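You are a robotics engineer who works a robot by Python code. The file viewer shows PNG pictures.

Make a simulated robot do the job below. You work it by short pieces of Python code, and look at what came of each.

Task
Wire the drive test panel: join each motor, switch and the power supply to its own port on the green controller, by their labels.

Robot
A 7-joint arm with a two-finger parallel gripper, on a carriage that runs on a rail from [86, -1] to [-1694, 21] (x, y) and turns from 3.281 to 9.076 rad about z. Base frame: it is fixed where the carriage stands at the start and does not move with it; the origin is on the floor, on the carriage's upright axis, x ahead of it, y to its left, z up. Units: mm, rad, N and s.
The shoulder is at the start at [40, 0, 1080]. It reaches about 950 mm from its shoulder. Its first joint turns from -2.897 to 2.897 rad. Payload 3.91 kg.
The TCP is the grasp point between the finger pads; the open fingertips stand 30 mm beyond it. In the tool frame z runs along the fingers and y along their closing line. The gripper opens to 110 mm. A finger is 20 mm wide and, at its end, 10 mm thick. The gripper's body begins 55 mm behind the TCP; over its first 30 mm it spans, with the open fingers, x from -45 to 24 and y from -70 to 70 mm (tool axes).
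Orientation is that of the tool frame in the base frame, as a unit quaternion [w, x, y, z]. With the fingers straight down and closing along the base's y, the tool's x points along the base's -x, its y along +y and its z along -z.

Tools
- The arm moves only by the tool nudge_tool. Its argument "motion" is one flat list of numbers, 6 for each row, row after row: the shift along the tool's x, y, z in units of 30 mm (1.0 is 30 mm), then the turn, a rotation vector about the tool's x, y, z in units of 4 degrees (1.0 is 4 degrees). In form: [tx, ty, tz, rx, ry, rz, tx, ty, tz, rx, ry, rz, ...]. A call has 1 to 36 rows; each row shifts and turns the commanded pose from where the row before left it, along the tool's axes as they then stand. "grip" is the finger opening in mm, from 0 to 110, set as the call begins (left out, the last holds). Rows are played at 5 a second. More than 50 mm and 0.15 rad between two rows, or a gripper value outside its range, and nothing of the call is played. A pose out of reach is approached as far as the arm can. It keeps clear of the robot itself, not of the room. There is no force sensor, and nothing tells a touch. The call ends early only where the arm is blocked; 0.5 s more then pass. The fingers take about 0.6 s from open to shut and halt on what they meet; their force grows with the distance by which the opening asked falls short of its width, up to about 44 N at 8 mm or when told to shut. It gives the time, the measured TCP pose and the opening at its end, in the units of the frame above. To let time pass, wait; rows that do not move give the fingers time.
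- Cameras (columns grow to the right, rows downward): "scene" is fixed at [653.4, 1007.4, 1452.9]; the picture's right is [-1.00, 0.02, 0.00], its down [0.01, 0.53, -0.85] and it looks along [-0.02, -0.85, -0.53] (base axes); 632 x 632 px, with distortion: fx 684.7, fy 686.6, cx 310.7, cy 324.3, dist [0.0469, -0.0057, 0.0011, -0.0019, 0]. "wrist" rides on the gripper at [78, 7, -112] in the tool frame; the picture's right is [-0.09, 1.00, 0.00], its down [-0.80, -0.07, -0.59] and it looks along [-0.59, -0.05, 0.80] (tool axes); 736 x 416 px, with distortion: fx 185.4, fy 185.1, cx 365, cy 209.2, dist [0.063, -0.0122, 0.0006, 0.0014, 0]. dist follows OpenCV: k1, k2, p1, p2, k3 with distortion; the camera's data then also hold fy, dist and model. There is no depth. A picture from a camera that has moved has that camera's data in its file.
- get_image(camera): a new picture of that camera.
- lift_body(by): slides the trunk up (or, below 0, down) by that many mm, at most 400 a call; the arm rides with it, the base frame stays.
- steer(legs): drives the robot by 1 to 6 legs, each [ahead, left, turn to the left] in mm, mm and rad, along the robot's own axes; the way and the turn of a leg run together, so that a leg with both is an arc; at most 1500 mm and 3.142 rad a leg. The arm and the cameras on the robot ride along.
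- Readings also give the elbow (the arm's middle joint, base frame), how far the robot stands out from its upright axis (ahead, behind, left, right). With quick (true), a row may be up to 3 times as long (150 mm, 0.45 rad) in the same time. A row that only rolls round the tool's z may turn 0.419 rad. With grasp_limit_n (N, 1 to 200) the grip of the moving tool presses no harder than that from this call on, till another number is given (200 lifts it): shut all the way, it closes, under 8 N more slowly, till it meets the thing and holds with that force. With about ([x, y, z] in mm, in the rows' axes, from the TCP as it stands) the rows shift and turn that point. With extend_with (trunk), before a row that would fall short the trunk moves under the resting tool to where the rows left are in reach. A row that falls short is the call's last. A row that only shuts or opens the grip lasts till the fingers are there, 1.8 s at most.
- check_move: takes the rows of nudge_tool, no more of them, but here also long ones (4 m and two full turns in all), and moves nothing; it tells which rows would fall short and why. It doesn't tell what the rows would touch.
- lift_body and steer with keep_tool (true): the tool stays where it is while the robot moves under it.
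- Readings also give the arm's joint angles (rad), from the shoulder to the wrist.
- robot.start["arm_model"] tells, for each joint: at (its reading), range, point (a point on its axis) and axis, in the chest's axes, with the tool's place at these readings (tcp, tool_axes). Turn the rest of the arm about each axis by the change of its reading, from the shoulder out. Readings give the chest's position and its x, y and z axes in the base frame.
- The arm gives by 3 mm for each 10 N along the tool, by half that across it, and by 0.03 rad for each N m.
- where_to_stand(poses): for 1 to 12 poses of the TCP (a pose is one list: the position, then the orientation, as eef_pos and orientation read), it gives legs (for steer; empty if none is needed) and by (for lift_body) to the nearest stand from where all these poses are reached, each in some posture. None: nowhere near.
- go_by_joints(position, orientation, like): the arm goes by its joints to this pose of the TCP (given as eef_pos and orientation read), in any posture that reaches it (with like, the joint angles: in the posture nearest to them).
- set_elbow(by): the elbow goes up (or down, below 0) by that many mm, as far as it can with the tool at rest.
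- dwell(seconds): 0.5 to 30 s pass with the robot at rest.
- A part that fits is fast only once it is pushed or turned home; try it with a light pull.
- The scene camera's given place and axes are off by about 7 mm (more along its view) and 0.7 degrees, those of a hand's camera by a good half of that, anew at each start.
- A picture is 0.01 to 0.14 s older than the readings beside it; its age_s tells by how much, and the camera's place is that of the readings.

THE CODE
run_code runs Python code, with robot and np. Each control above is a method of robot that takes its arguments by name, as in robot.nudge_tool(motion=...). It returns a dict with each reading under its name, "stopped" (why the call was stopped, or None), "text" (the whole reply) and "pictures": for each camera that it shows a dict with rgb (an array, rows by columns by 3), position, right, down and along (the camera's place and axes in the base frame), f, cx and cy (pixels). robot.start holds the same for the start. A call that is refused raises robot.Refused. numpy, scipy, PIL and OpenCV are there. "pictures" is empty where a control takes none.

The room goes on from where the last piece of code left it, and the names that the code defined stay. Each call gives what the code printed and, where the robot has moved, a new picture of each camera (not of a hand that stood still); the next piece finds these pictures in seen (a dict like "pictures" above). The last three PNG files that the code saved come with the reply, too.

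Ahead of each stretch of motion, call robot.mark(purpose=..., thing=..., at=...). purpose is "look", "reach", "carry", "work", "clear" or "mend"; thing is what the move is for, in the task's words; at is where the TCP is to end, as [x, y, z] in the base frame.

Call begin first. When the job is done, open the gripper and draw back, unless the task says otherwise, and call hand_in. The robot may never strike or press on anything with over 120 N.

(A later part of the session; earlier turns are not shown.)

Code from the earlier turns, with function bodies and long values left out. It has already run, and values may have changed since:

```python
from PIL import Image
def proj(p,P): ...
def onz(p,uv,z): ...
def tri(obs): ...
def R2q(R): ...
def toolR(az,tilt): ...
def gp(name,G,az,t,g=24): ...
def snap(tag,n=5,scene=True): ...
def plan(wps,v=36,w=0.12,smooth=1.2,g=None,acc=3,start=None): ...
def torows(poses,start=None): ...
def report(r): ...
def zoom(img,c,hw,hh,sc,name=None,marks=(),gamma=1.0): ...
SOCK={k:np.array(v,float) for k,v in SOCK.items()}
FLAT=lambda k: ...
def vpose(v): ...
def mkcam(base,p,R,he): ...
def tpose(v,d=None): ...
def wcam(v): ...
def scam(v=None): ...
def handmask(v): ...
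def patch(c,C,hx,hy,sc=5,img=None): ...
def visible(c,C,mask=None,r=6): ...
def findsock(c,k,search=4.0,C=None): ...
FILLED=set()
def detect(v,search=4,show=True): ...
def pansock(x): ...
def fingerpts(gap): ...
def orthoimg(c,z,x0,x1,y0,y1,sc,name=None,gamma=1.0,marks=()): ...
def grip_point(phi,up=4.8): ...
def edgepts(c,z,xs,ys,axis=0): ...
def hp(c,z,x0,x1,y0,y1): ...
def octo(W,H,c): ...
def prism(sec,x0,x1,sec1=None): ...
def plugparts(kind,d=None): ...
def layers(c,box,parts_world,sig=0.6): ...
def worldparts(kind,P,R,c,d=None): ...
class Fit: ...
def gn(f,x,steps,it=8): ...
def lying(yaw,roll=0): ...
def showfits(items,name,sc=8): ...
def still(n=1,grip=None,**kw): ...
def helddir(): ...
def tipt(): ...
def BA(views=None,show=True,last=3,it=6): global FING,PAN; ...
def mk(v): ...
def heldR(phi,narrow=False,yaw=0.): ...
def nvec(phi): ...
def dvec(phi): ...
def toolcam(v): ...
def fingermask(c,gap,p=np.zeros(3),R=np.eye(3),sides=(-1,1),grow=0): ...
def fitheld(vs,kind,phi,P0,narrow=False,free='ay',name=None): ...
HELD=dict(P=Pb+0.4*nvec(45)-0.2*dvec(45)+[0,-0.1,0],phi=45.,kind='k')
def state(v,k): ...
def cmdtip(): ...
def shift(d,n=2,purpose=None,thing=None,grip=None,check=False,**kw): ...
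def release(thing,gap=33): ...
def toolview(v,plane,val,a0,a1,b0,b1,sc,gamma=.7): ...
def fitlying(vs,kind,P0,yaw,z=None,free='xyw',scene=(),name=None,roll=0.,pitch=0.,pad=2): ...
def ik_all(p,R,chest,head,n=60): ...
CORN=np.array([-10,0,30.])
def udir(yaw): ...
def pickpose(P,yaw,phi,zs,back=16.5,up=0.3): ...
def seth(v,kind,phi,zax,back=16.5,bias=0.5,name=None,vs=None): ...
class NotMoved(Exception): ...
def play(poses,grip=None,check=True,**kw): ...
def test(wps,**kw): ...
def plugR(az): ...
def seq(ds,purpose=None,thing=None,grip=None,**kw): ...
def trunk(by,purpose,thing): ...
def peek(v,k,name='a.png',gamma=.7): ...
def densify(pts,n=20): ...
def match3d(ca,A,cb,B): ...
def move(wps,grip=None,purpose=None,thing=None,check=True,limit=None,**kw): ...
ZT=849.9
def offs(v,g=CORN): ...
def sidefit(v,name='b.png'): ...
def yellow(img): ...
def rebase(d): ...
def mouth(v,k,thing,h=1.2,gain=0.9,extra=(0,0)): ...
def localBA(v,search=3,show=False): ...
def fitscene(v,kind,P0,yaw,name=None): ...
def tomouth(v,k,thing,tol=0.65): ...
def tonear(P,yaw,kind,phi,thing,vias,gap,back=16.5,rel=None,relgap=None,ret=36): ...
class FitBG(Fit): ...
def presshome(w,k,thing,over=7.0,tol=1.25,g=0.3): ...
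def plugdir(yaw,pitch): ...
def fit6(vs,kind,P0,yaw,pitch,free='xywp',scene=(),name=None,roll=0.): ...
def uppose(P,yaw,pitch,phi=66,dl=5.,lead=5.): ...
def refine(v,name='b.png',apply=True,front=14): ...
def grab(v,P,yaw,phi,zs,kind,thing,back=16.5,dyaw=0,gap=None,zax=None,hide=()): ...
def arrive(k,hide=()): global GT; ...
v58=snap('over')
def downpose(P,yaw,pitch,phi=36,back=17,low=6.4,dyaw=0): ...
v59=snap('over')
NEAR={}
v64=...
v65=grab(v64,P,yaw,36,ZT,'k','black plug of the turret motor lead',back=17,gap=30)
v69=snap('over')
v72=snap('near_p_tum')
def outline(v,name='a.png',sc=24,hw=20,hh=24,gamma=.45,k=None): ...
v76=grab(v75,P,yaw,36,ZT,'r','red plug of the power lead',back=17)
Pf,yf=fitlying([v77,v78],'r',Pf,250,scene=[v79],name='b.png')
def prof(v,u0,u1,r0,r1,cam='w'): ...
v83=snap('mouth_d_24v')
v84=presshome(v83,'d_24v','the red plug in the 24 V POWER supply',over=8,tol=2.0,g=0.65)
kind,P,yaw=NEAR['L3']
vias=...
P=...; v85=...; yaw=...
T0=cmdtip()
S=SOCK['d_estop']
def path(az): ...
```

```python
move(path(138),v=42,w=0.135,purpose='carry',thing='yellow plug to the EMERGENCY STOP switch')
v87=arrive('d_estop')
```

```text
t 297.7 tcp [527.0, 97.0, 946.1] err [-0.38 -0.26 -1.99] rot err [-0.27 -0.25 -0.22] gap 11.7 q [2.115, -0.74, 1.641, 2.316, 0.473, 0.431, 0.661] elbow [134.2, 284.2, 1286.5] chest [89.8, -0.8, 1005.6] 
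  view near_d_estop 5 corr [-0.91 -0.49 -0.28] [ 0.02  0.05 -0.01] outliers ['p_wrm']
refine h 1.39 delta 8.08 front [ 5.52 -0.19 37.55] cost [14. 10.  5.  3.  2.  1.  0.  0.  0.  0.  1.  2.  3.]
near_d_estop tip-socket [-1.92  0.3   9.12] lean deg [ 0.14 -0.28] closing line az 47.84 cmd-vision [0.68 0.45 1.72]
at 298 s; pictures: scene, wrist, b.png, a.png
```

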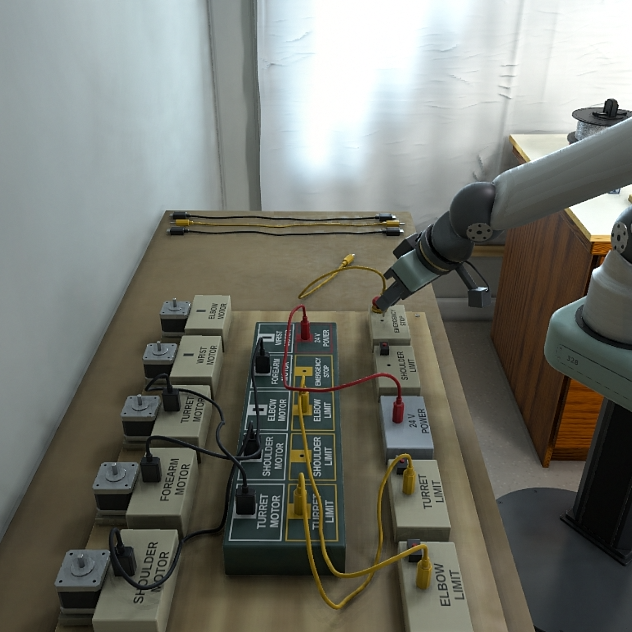

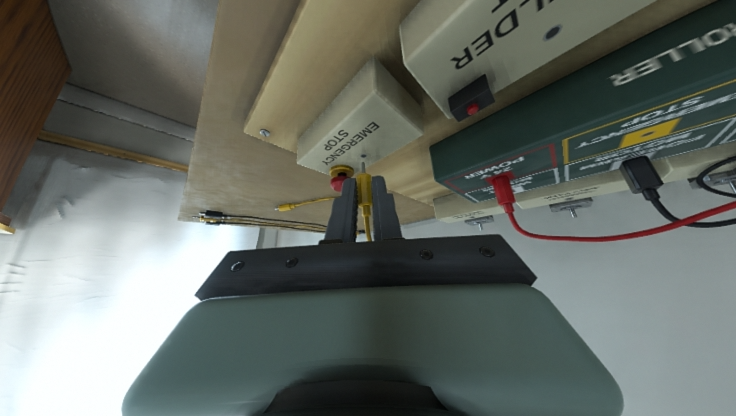

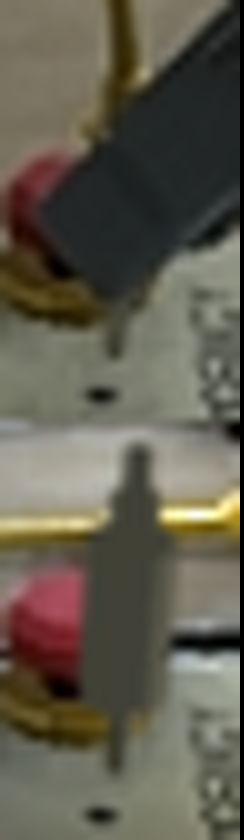

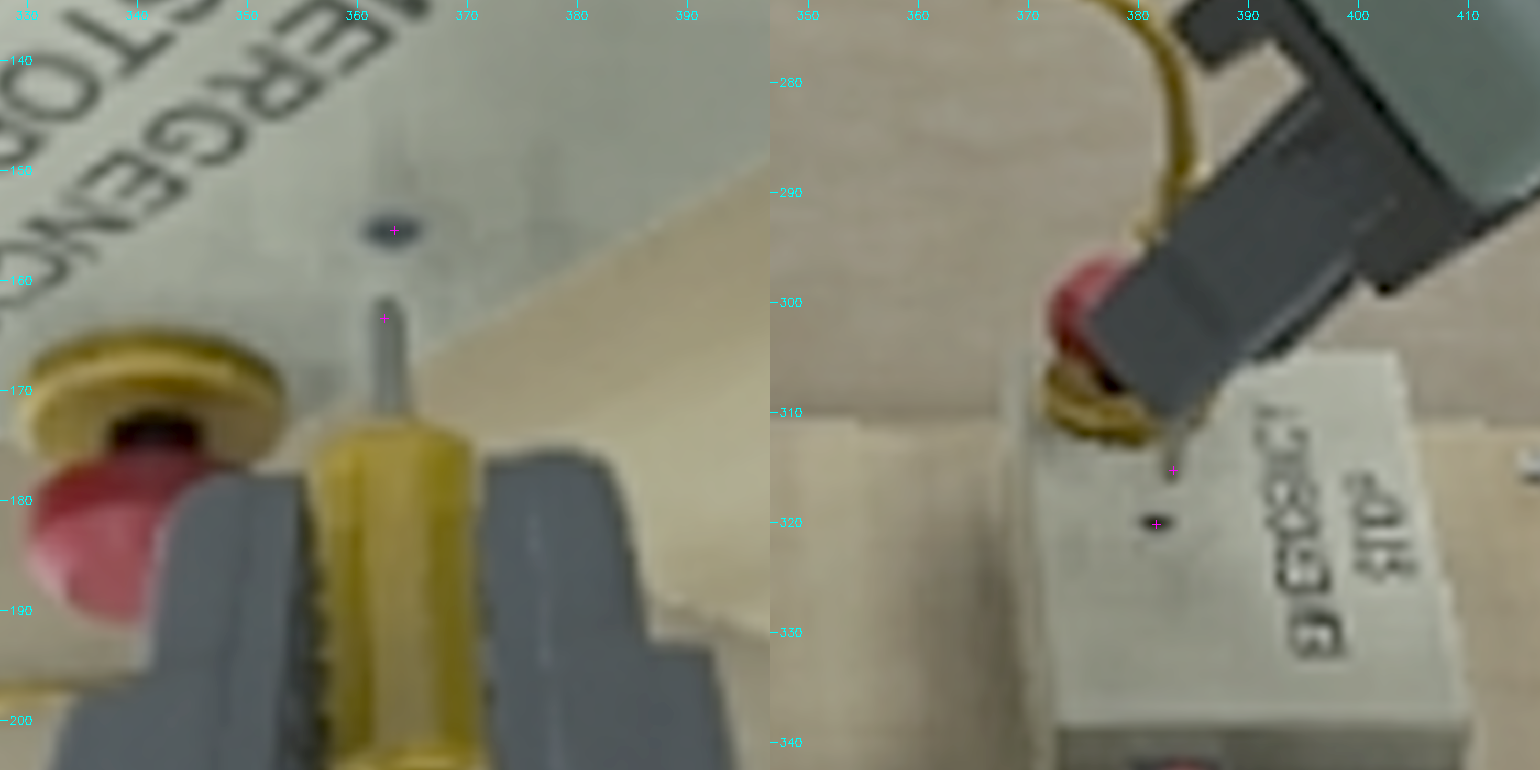

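```python
cw=wcam(v87); cs=scam(v87); p,R=tpose(v87)
Xt,e1=tri([(cw,(362.7,162.0)),(cs,(383.0,315.8))]); print(Xt-SOCK['d_estop'],e1,R.T@(Xt-p),tipt())
tt=R.T@(Xt-p); tnew=0.6*tt+0.4*tipt(); HELD['P']=tnew-13.3*dvec(HELD['phi']); GT=tipt(); print(HELD, (HELD['P']-CORN)@nvec(HELD['phi']))
v88=mouth(v87,'d_estop','yellow plug to the EMERGENCY STOP switch',h=1.5,gain=0.85)
```

```text
[-1.75  0.41  7.95] [0.2710479483752597, 0.27104794837515284] [14.02  0.01 49.26] [13.36 -0.19 48.29]
{'P': array([ 5.91, -0.07, 38.13]), 'phi': np.float64(36.12817581215787), 'kind': 'y', 'narrow': False} 8.056952391088098
near_d_estop tip-socket [-1.81  0.37  8.42] lean deg [ 0.14 -0.28] closing line az 47.84 cmd-vision [0.68 0.45 1.72]
t 298.7 tcp [529.1, 96.7, 939.3] err [ 0.18 -0.25 -1.87] rot err [-0.19 -0.05 -0.25] gap 11.7 q [2.136, -0.742, 1.67, 2.318, 0.483, 0.412, 0.661] elbow [141.2, 283.1, 1282.2] chest [89.8, -0.8, 1005.6] 
  view mouth_d_estop 4 corr [-0.42  0.13 -0.01] [ 0.04 -0.09  0.04] outliers ['p_wrm']
mouth_d_estop tip-socket [-0.27  0.31  0.91] lean deg [ 0.2  -0.25] closing line az 47.83 cmd-vision [0.67 0.21 2.29]
at 299 s; pictures: scene, wrist, a.png
```

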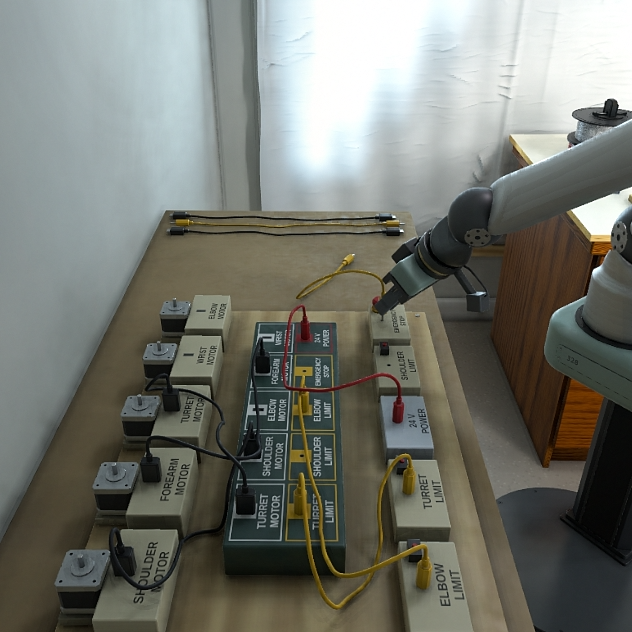

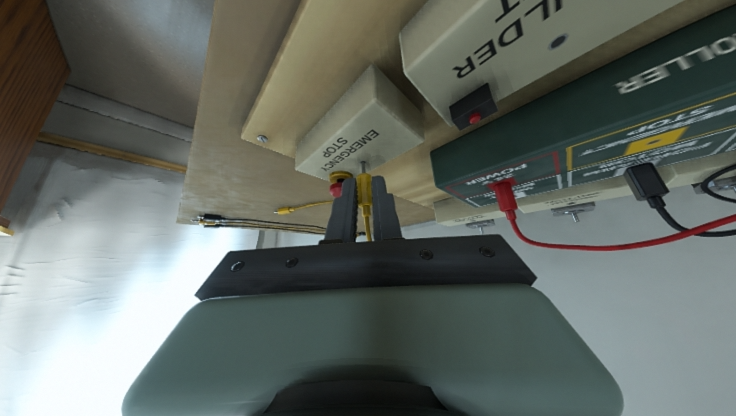

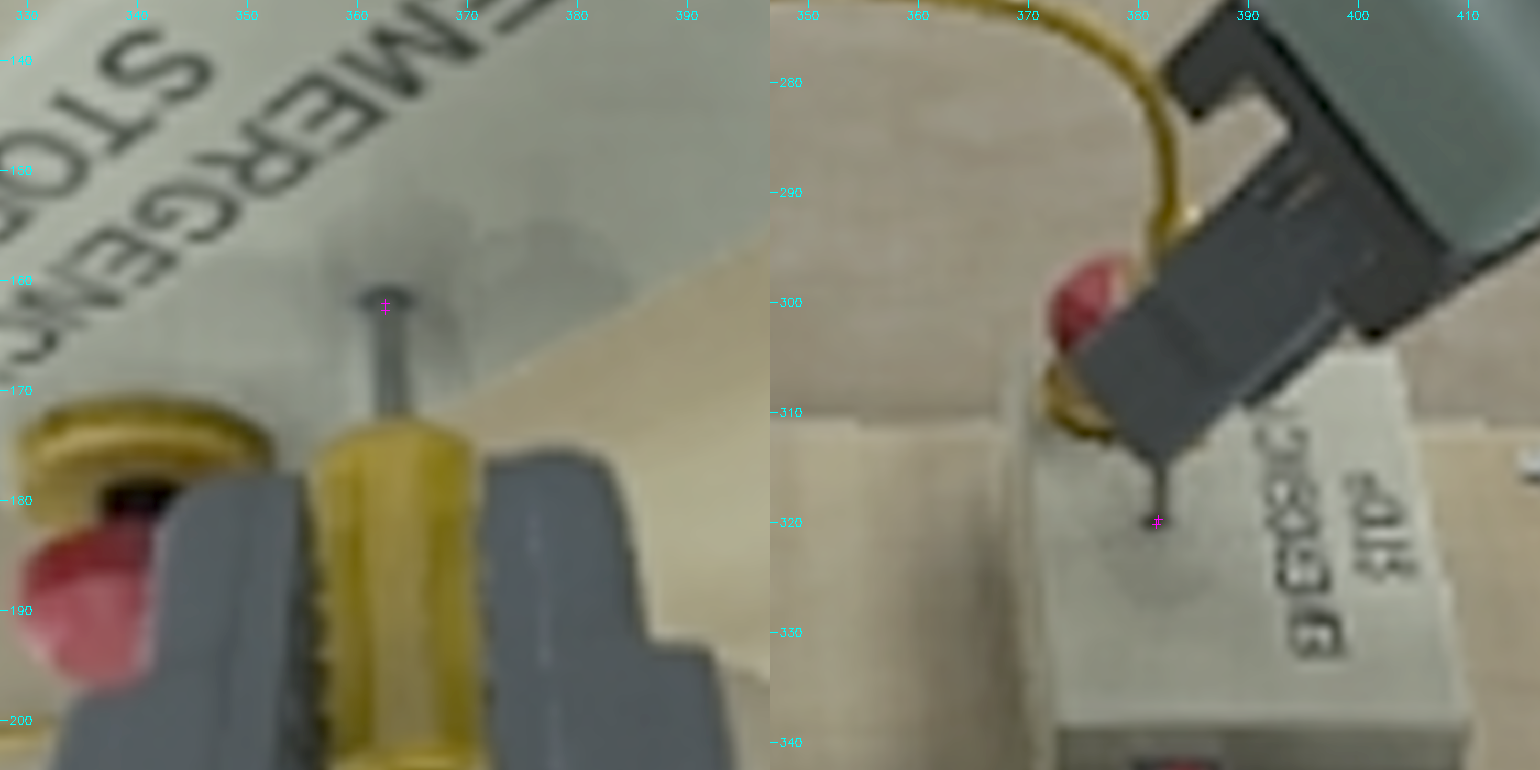

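```python
m=onz(wcam(v87),(341.5,169.5),893)[0]; p,R=tpose(v88); print('button base',m,'in tool',R.T@(m+[0,0,13+13]-p))
assert np.hypot(*(m[:2]-SOCK['d_estop'][:2]))>32
v89=presshome(v88,'d_estop','the yellow plug in the EMERGENCY STOP switch',over=7.5,g=0)
Pf=onz(scam(v89),(351,256.5),ZT+6.4)[0]; print(Pf)
Pf,yf=fitlying([v87,v88],'y',Pf,250,scene=[v89],name='b.png')
```

```text
button base [538.48  55.32 893.  ] in tool [-16.91 -23.91  37.1 ]
Traceback (most recent call last):
  File "code123", line 2, in <module>
    assert np.hypot(*(m[:2]-SOCK['d_estop'][:2]))>32
           ^^^^^^^^^^^^^^^^^^^^^^^^^^^^^^^^^^^^^^^^^
AssertionError
at 299 s; pictures: none, as the robot has not moved
```

```python
X,e=tri([(scam(v58),(379.3,299.6)),(wcam(v58),(468,134)),(wcam(v59),(592,185.5)),(wcam(v69),(680,259))]); print(X,e)
c=wcam(v87); th=np.linspace(0,2*np.pi,24)
ring=lambda z,r:np.c_[X[0]+r*np.cos(th),X[1]+r*np.sin(th),np.full(24,z)]
A=zoom(v87['w']['rgb'],(350,178),28,22,18,None,np.vstack([proj(c,ring(X[2]-1,12)),proj(c,ring(893,12))]),.7)
B=zoom(v58['s'],(380,306),28,22,18,None,np.vstack([proj(scam(),ring(X[2]-1,12)),proj(scam(),ring(893,12))]),.7)
Image.fromarray(np.hstack([A,B])).save('a.png')
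p,R=tpose(v88); p=p-[0,0,14.5]
for gap in (12,20):
    pts=np.array([[x,s*(gap/2+t),z] for x in np.linspace(-10,10,11) for z in np.linspace(-10,30,21) for t in ((0,10) if z>2 else (0,17)) for s in (1,-1)])
    W=p+pts@R.T; dr=np.maximum(np.hypot(W[:,0]-X[0],W[:,1]-X[1])-12.5,0); dz=np.maximum(W[:,2]-X[2],0); print(gap,np.hypot(dr,dz).min())
```

```text
[542.59  48.82 907.68] [0.542564502672718, 0.6363837533001492, 0.5961863555308592, 0.5931897828084987]
12 7.373334042581995
20 5.69765194991481
at 299 s; pictures: none, as the robot has not moved
```

```python
v89=presshome(v88,'d_estop','the yellow plug in the EMERGENCY STOP switch',over=7.5,g=0)
Pf=onz(scam(v89),(351,256.5),ZT+6.4)[0]; print(Pf)
Pf,yf=fitlying([v87,v88],'y',Pf,250,scene=[v89],name='b.png')
```

```text
t 299.8 tcp [528.9, 97.8, 931.6] err [-0.02  0.85 -2.65] rot err [-0.27 -0.25 -0.22] gap 11.7 q [2.15, -0.747, 1.693, 2.325, 0.492, 0.393, 0.661] elbow [146.6, 287.0, 1282.8] chest [89.8, -0.8, 1005.6] 
  view half_d_estop 3 corr [-0.07 -0.64 -0.09] [ 0.09 -0.04  0.09] outliers ['p_wrm']
half_d_estop tip-socket [ 0.18  0.07 -5.87] lean deg [ 0.28 -0.26] closing line az 47.91 cmd-vision [0.22 0.42 2.16]
t 302.2 tcp [527.6, 96.7, 925.1] err [-1.32 -0.25 -3.35] rot err [-0.16 -0.37  0.1 ] gap 11.7 q [2.168, -0.74, 1.719, 2.332, 0.504, 0.367, 0.654] elbow [149.9, 284.5, 1281.3] chest [90.4, -0.5, 1005.3] 
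  view pull_d_estop 3 corr [ 0.54 -0.49 -0.37] [0.06 0.04 0.  ] outliers ['p_wrm']
pull_d_estop tip-socket [ -0.23  -0.01 -13.02] lean deg [ 0.24 -0.04] closing line az 48.08 cmd-vision [0.63 0.48 3.52]
depth 13.02 (home 13.0), shift in grip -0.41, pull 1.2 mm
[ 572.74 -211.98  856.3 ]
front [ 573.48 -210.95  856.3 ] yaw 239.2 pitch 0.0 roll 0.0 rms 0.66
at 302 s; pictures: scene, wrist, a.png, b.png
```

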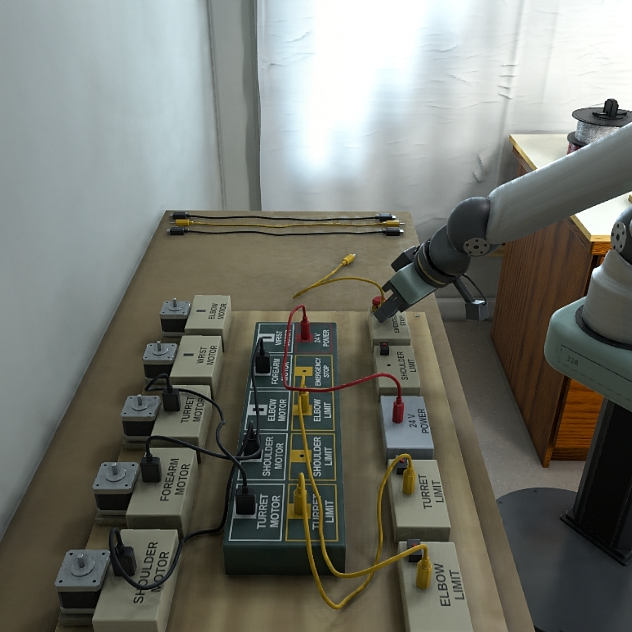

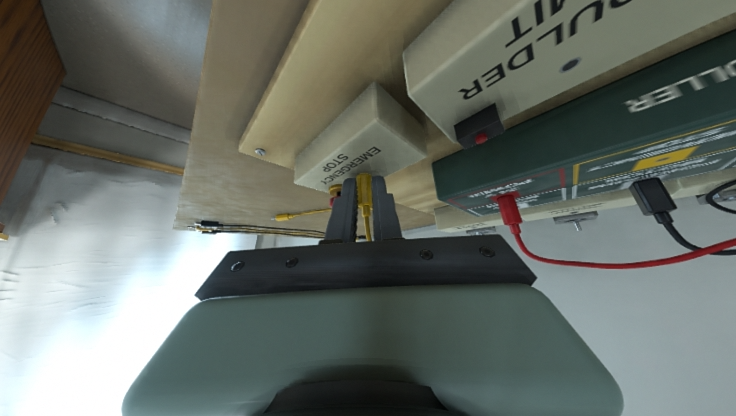

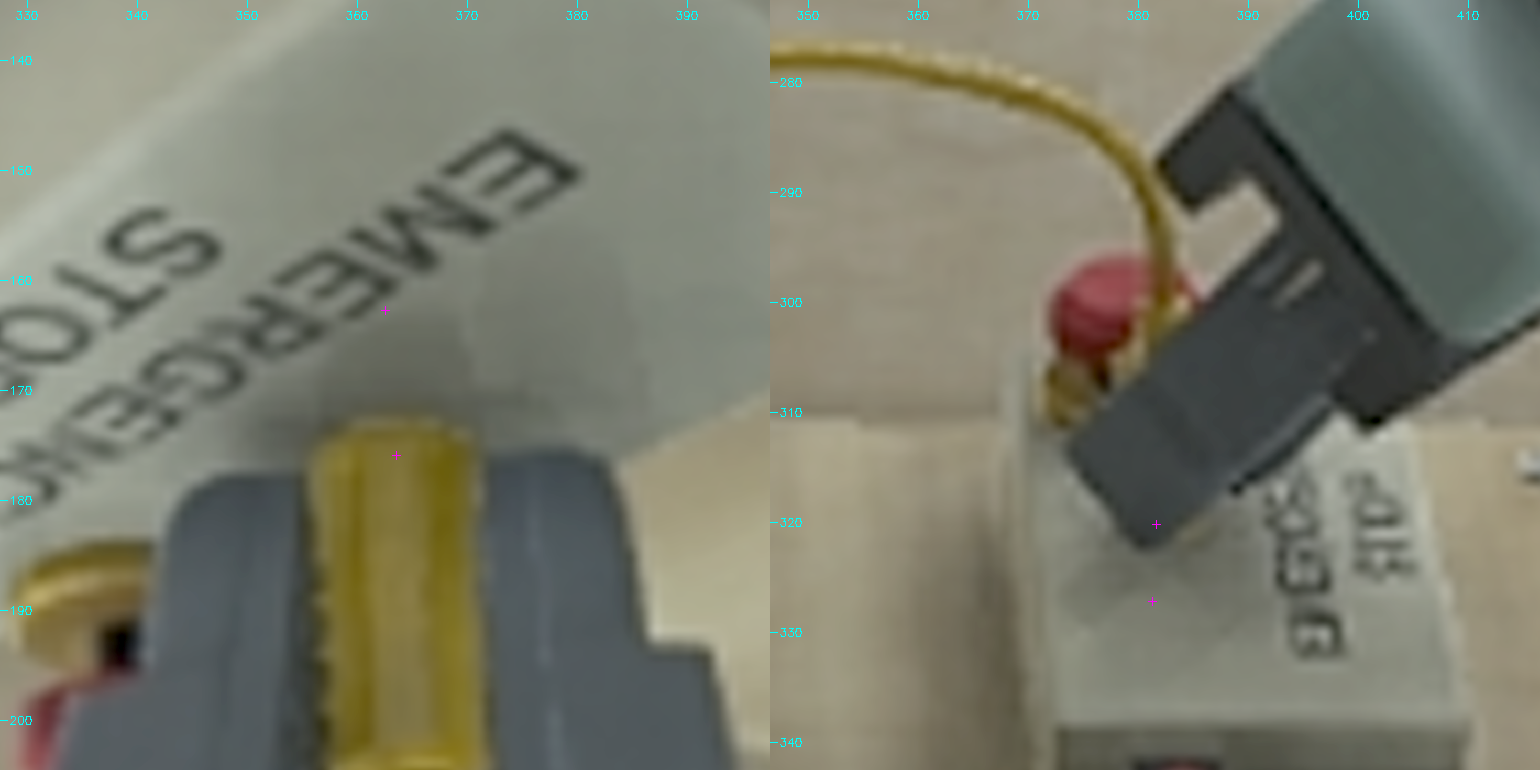

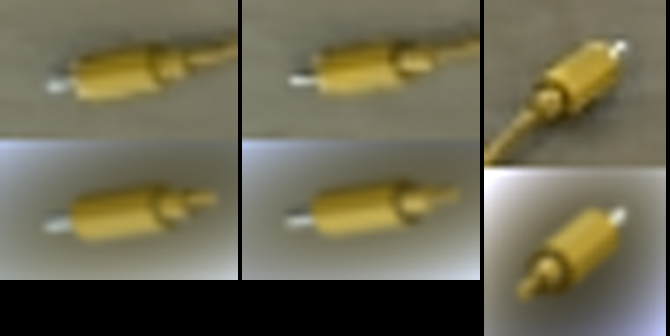

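```python
vias=[(np.array([510,108,1005.]),toolR(143,-27)),(np.array([540,15,1035.]),toolR(176,2)),(np.array([575,-105,995.]),toolR(215,35))]
v90,P,yaw=tonear(Pf,yf,'y',36,'free yellow plug of the emergency stop lead',vias,20,back=17,rel='yellow plug in the EMERGENCY STOP switch',relgap=20,ret=38)
```

```text
t 302.8 tcp [527.7, 93.9, 924.5] err [-1.22 -3.05 -3.95] rot err [-0.01 -0.31  0.12] gap 19.9 q [2.173, -0.737, 1.721, 2.335, 0.503, 0.363, 0.651] elbow [152.1, 281.6, 1285.1] chest [90.4, -0.7, 1005.6] 
t 309.5 tcp [593.8, -181.1, 897.5] err [ 0.67 -3.14 -2.42] rot err [ 0.01  0.02 -0.06] gap 19.9 q [1.183, 0.859, 0.639, 1.642, -1.173, 1.665, -0.496] elbow [394.5, -119.7, 1233.6] chest [90.4, -0.7, 1005.3] 
front [ 573.77 -211.72  856.3 ] yaw 236.2 pitch 0.0 roll 0.0 rms 0.85
at 309 s; pictures: scene, wrist, a.png
```

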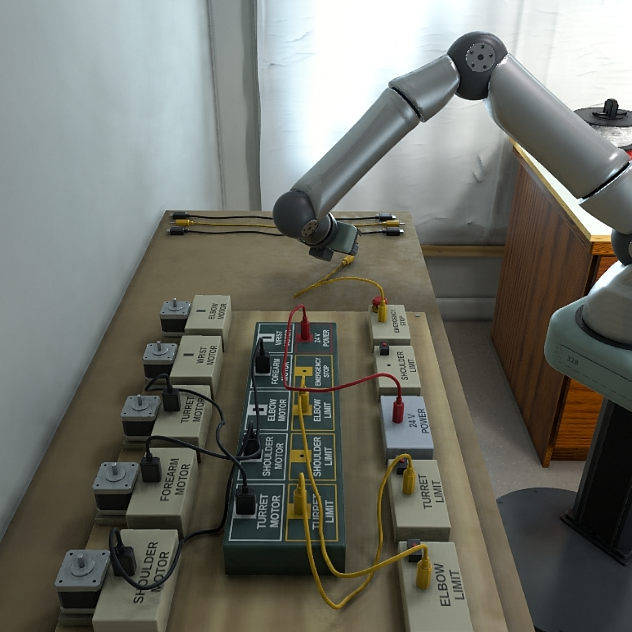

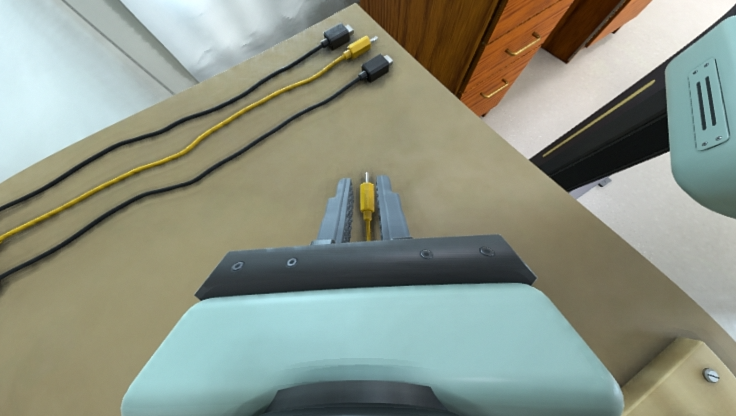

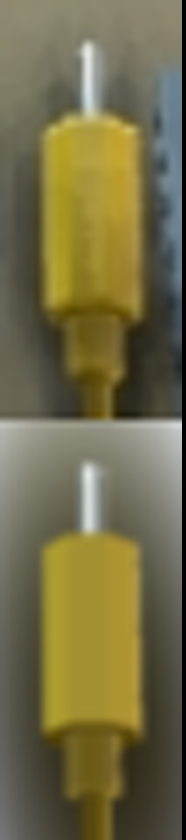

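```python
zoom(v90['s'],(325,390),95,95,7,'a.png',gamma=.7)
zoom(v87['w']['rgb'],(610,195),126,70,6,'b.png',gamma=.7)
zoom(v72['w']['rgb'],(230,160),200,110,4,'c.png',gamma=.7)
```

```text
at 309 s; pictures: a.png, b.png, c.png
```

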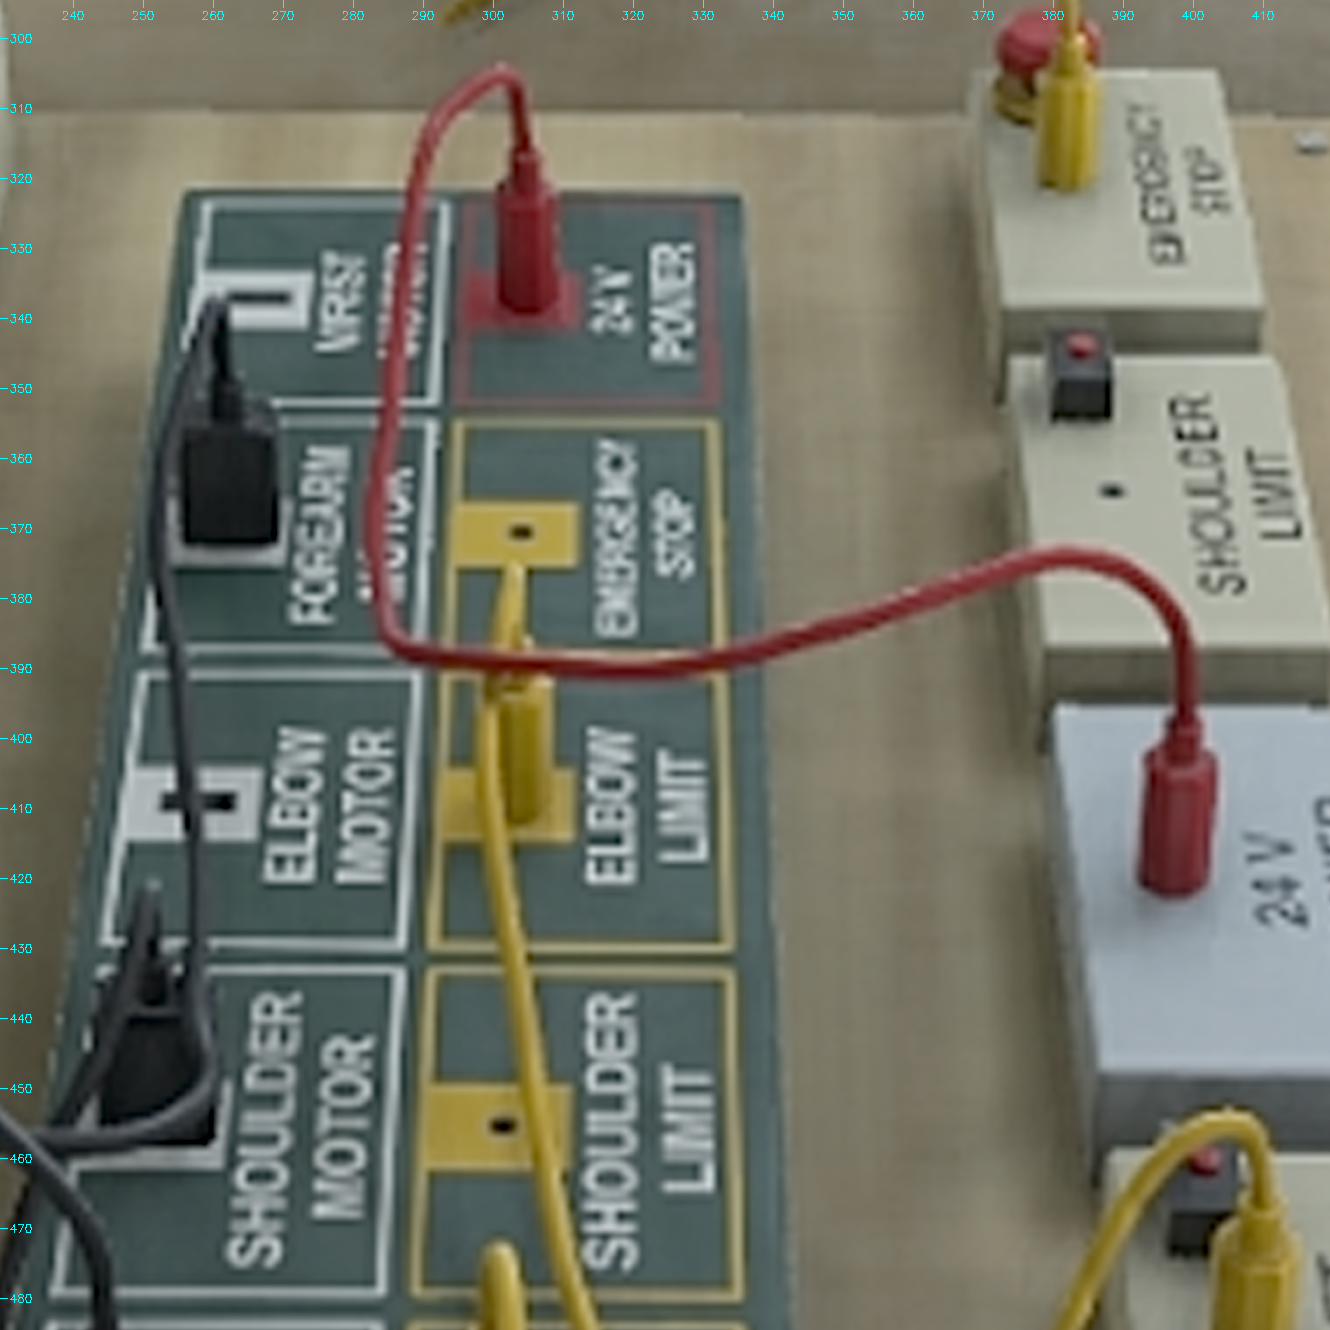

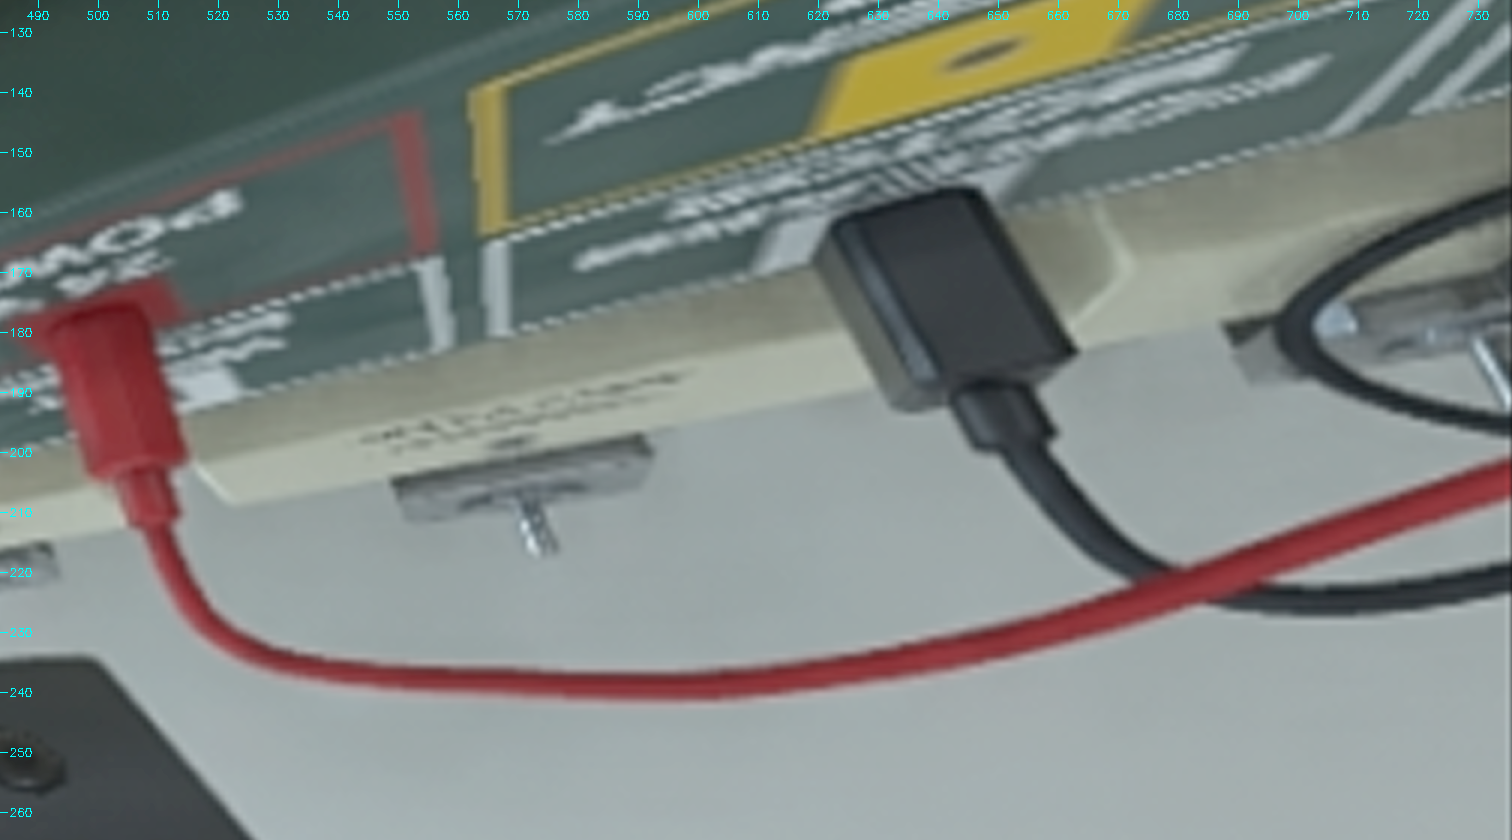

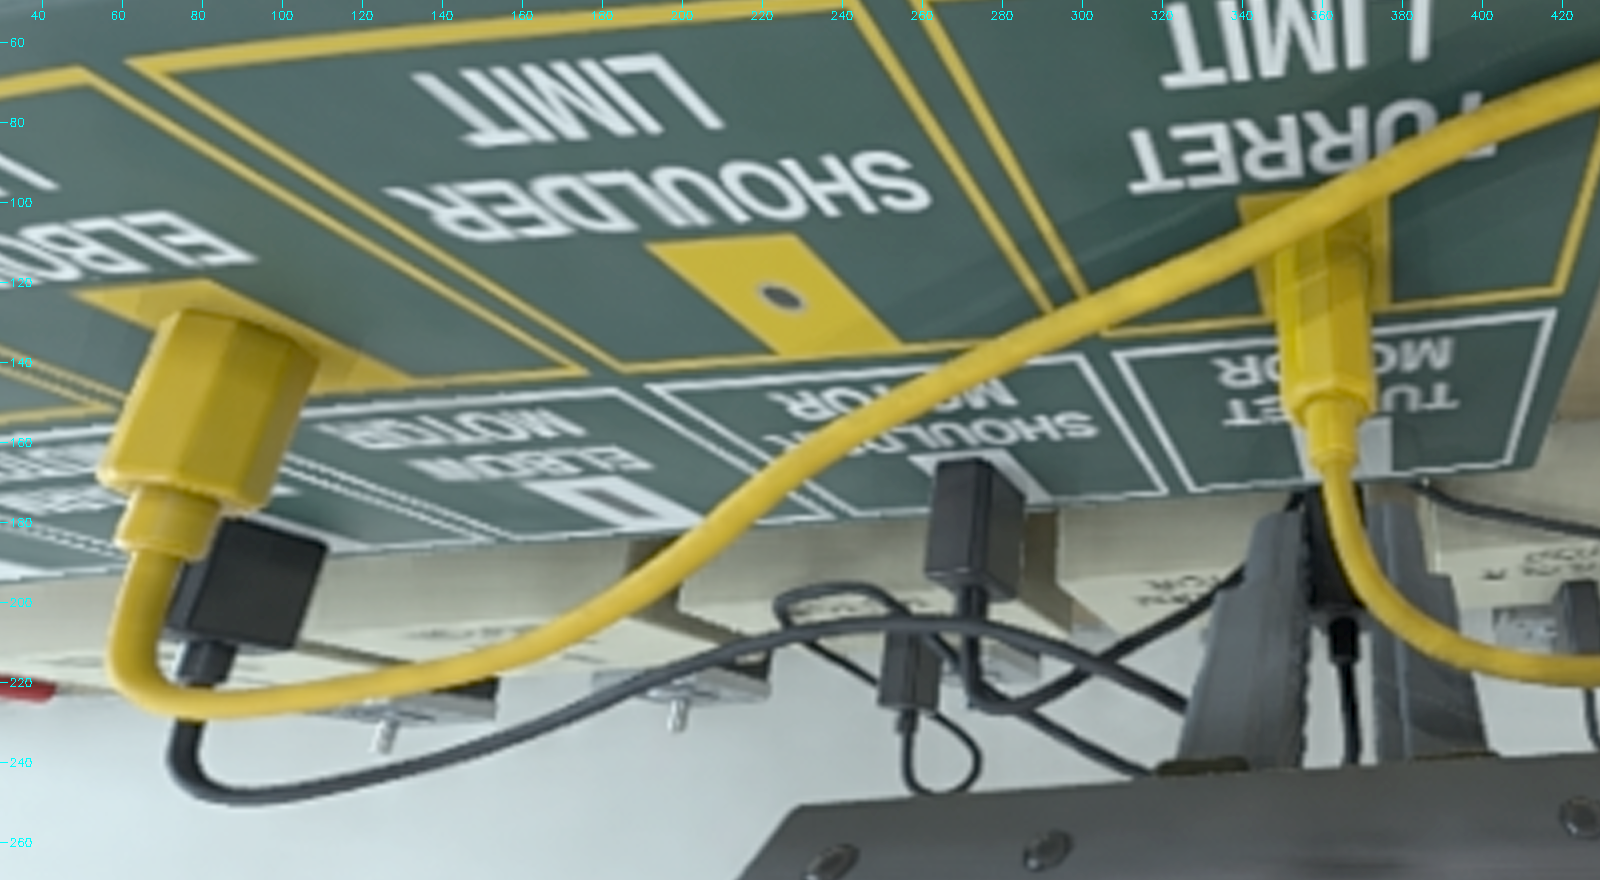

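```python
cs=scam(v90)
def poly3d(ca,A,cb,B):
    B=np.array(B,float); t=np.r_[0,np.cumsum(np.linalg.norm(np.diff(B,axis=0),axis=1))]; tt=np.linspace(0,t[-1],300)
    Bd=np.c_[np.interp(tt,t,B[:,0]),np.interp(tt,t,B[:,1])]
    for a in A:
        rs=[tri([(ca,a),(cb,b)]) for b in Bd]; i=int(np.argmin([r[1][0] for r in rs])); print(a,rs[i][0].round(0),round(rs[i][1][0],1))
print('red'); poly3d(wcam(v87),[(530,235),(560,238),(600,239),(650,231),(700,215),(735,203)],cs,[(301,305),(292,311),(287,330),(285,350),(283,372),(285,386),(295,389),(320,390)])
print('ell'); poly3d(wcam(v72),[(85,225),(140,218),(180,200),(220,168),(260,146),(300,125),(360,101)],cs,[(303,375),(300,390),(299,405),(302,430),(306,455),(312,480),(320,520),(328,560)])
print('fo'); poly3d(wcam(v72),[(95,248),(140,238),(180,222),(220,210),(260,205),(300,212)],cs,[(260,337),(255,350),(252,370),(255,390),(257,410),(257,435),(260,448),(255,455),(235,457)])
```

```text
red
(530, 235) [668. 167. 966.] 0.0
(560, 238) [675. 184. 971.] 0.0
(600, 239) [681. 205. 974.] 0.1
(650, 231) [685. 229. 971.] 0.0
(700, 215) [687. 251. 964.] 0.1
(735, 203) [688. 265. 959.] 0.1
ell
(85, 225) [666. 345. 965.] 0.1
(140, 218) [668. 371. 963.] 0.0
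(180, 200) [668. 391. 954.] 0.1
(220, 168) [664. 414. 938.] 0.0
(260, 146) [660. 439. 929.] 0.1
(300, 125) [655. 464. 922.] 0.0
(360, 101) [649. 497. 916.] 0.1
fo
(95, 248) [723. 264. 968.] 0.0
(140, 238) [727. 295. 961.] 0.1
(180, 222) [725. 329. 950.] 0.1
(220, 210) [719. 368. 944.] 0.0
(260, 205) [717. 404. 943.] 0.1
(300, 212) [712. 440. 953.] 0.1
at 309 s; pictures: none, as the robot has not moved
```

```python
v91=grab(v90,P,yaw,36,ZT,'y','free yellow plug of the emergency stop lead',back=17,gap=24)
GT=tipt(); T0=cmdtip(); S=SOCK['p_estop']; RP=plugR(180); print(T0,HELD)
wps=[(T0+[3,6,60],toolR(236,50),24),((578,-150,1005),toolR(226,16)),((592,0,1115),toolR(205,-18)),((608,165,1130),toolR(186,-35)),((652,238,1025),toolR(180,-36)),(S+[0,0,40],RP),(S+[0,0,8],RP,12)]
print(test(wps,v=42,w=0.135))
assert abs(HELD['P'][2]-38.8)<2.5
move(wps,v=42,w=0.135,purpose='carry',thing='yellow plug to the EMERGENCY STOP port')
v92=arrive('p_estop',hide=('p_wrm',))
```

```text
t 310.6 tcp [591.5, -183.1, 874.7] err [-1.63 -2.29 -2.5 ] rot err [-0.11 -0.    0.02] gap 23.7 q [1.171, 0.906, 0.613, 1.616, -1.161, 1.66, -0.456] elbow [406.9, -121.6, 1216.0] chest [90.2, -0.6, 1005.4] 
t 311.2 tcp [591.6, -182.8, 874.6] err [-1.53 -1.99 -2.6 ] rot err [-0.28  0.2  -0.07] gap 11.8 q [1.169, 0.908, 0.611, 1.614, -1.159, 1.663, -0.456] elbow [405.9, -120.8, 1213.0] chest [90.2, -0.6, 1005.3] 
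corner z 849.6 delta 6.97 phi 35.8 front [ 4.82  0.05 38.65] ahead of corner 15.7 1.56
[ 566.71 -220.2   858.22] {'P': array([ 4.75,  0.08, 38.73]), 'phi': np.float64(35.76470759271167), 'kind': 'y', 'narrow': False}
every row is in reach
t 316.8 tcp [645.5, 242.1, 959.2] err [ 0.5  -0.8  -2.64] rot err [-0.29  0.02  0.15] gap 11.8 q [2.44, -0.628, 2.053, 1.962, 0.819, 0.354, -0.206] elbow [211.0, 248.5, 1300.6] chest [90.4, -0.7, 1005.4] 
  view near_p_estop 4 corr [ 0.3  -0.57 -0.17] [ 0.01 -0.09 -0.01] outliers []
refine h 0.21 delta 7.08 front [ 4.54 -1.03 38.08] cost [12. 10.  8.  6.  3.  1.  0.  0.  2.  3.  4.  4.  5.]
near_p_estop tip-socket [ 1.14 -2.67  5.54] lean deg [ 0.16 -0.35] closing line az 90.20 cmd-vision [-1.34  1.55  3.1 ]
at 317 s; pictures: scene, wrist, c.png, b.png, a.png
```

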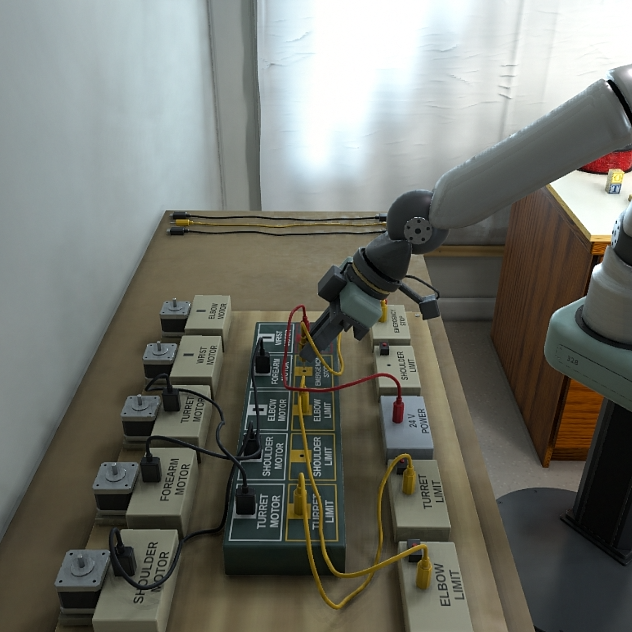

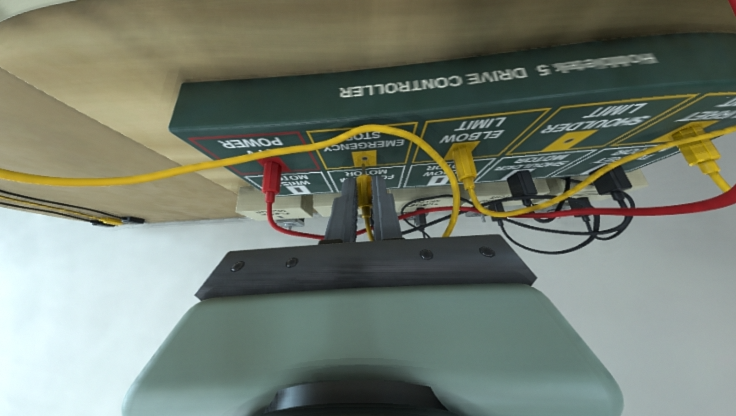

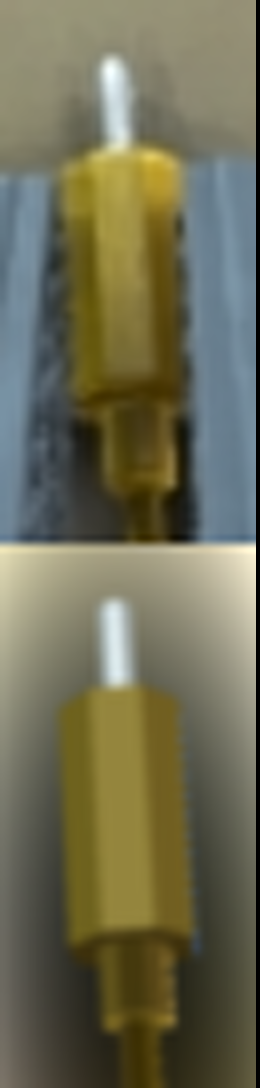

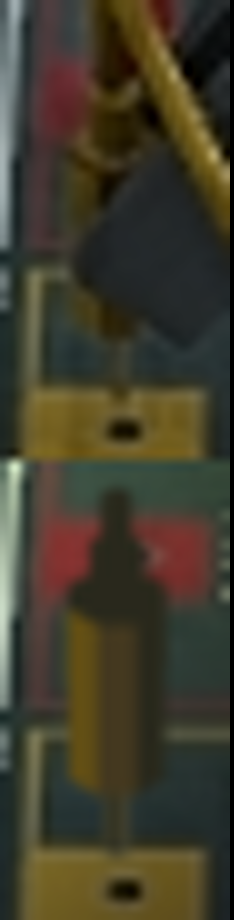

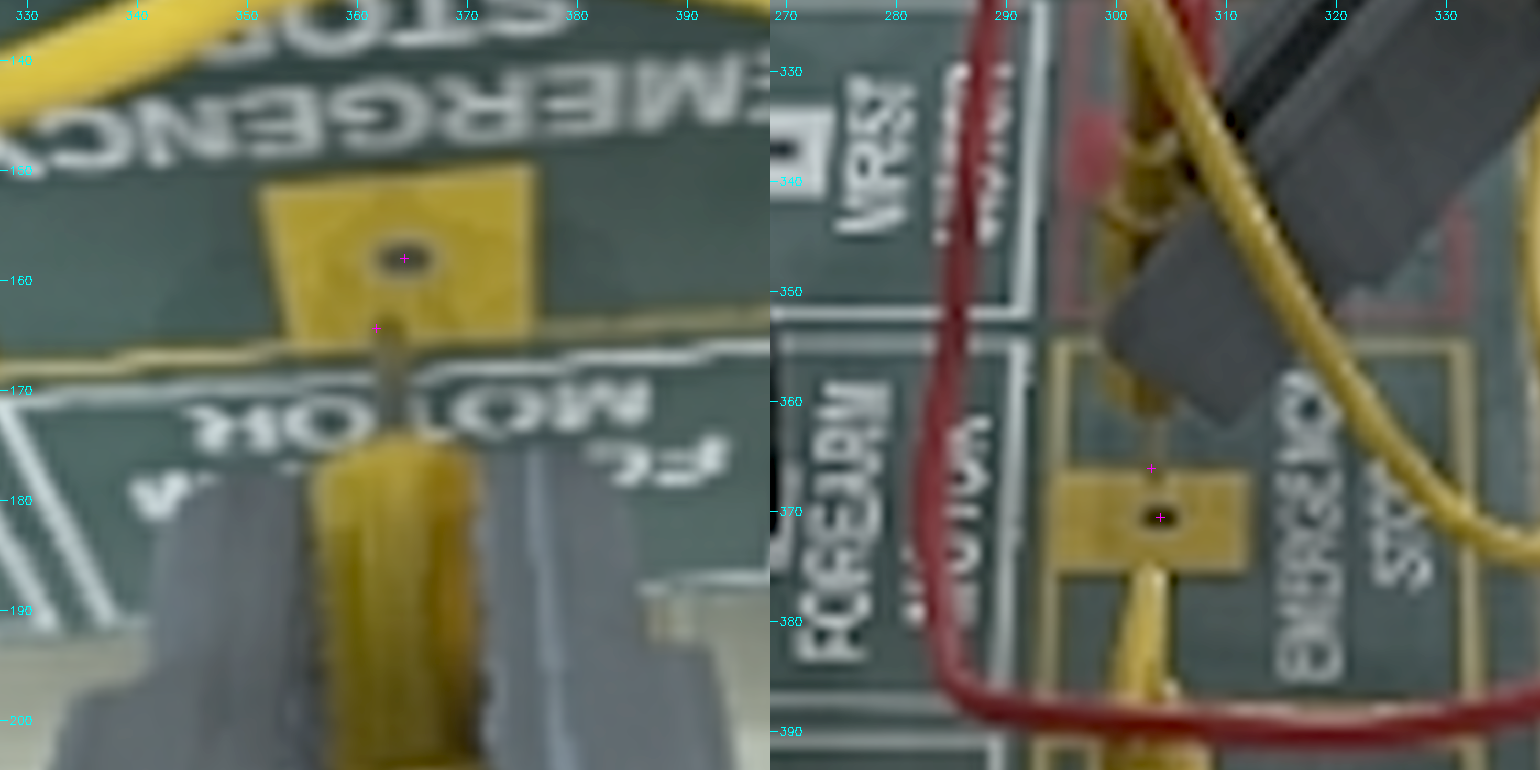

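```python
HELD['P'][1]=0.1; GT=tipt()
FILLED.add('p_wrm')
v93=mouth(v92,'p_estop','yellow plug to the EMERGENCY STOP port',h=1.6,gain=0.8)
```

```text
near_p_estop tip-socket [ 1.13 -1.55  5.53] lean deg [ 0.16 -0.35] closing line az 90.20 cmd-vision [-1.34  1.55  3.11]
t 317.5 tcp [646.2, 243.7, 956.3] err [ 2.11 -0.44 -1.6 ] rot err [-0.29  0.02  0.15] gap 11.8 q [2.442, -0.632, 2.059, 1.965, 0.824, 0.347, -0.206] elbow [209.0, 245.7, 1303.2] chest [90.4, -0.7, 1005.4] 
  view mouth_p_estop 3 corr [-0.09 -0.36 -0.43] [0.   0.01 0.03] outliers []
mouth_p_estop tip-socket [-0.14  0.14  2.55] lean deg [ 0.07 -0.35] closing line az 90.21 cmd-vision [-0.98  1.1   2.16]
at 318 s; pictures: scene, wrist, a.png
```

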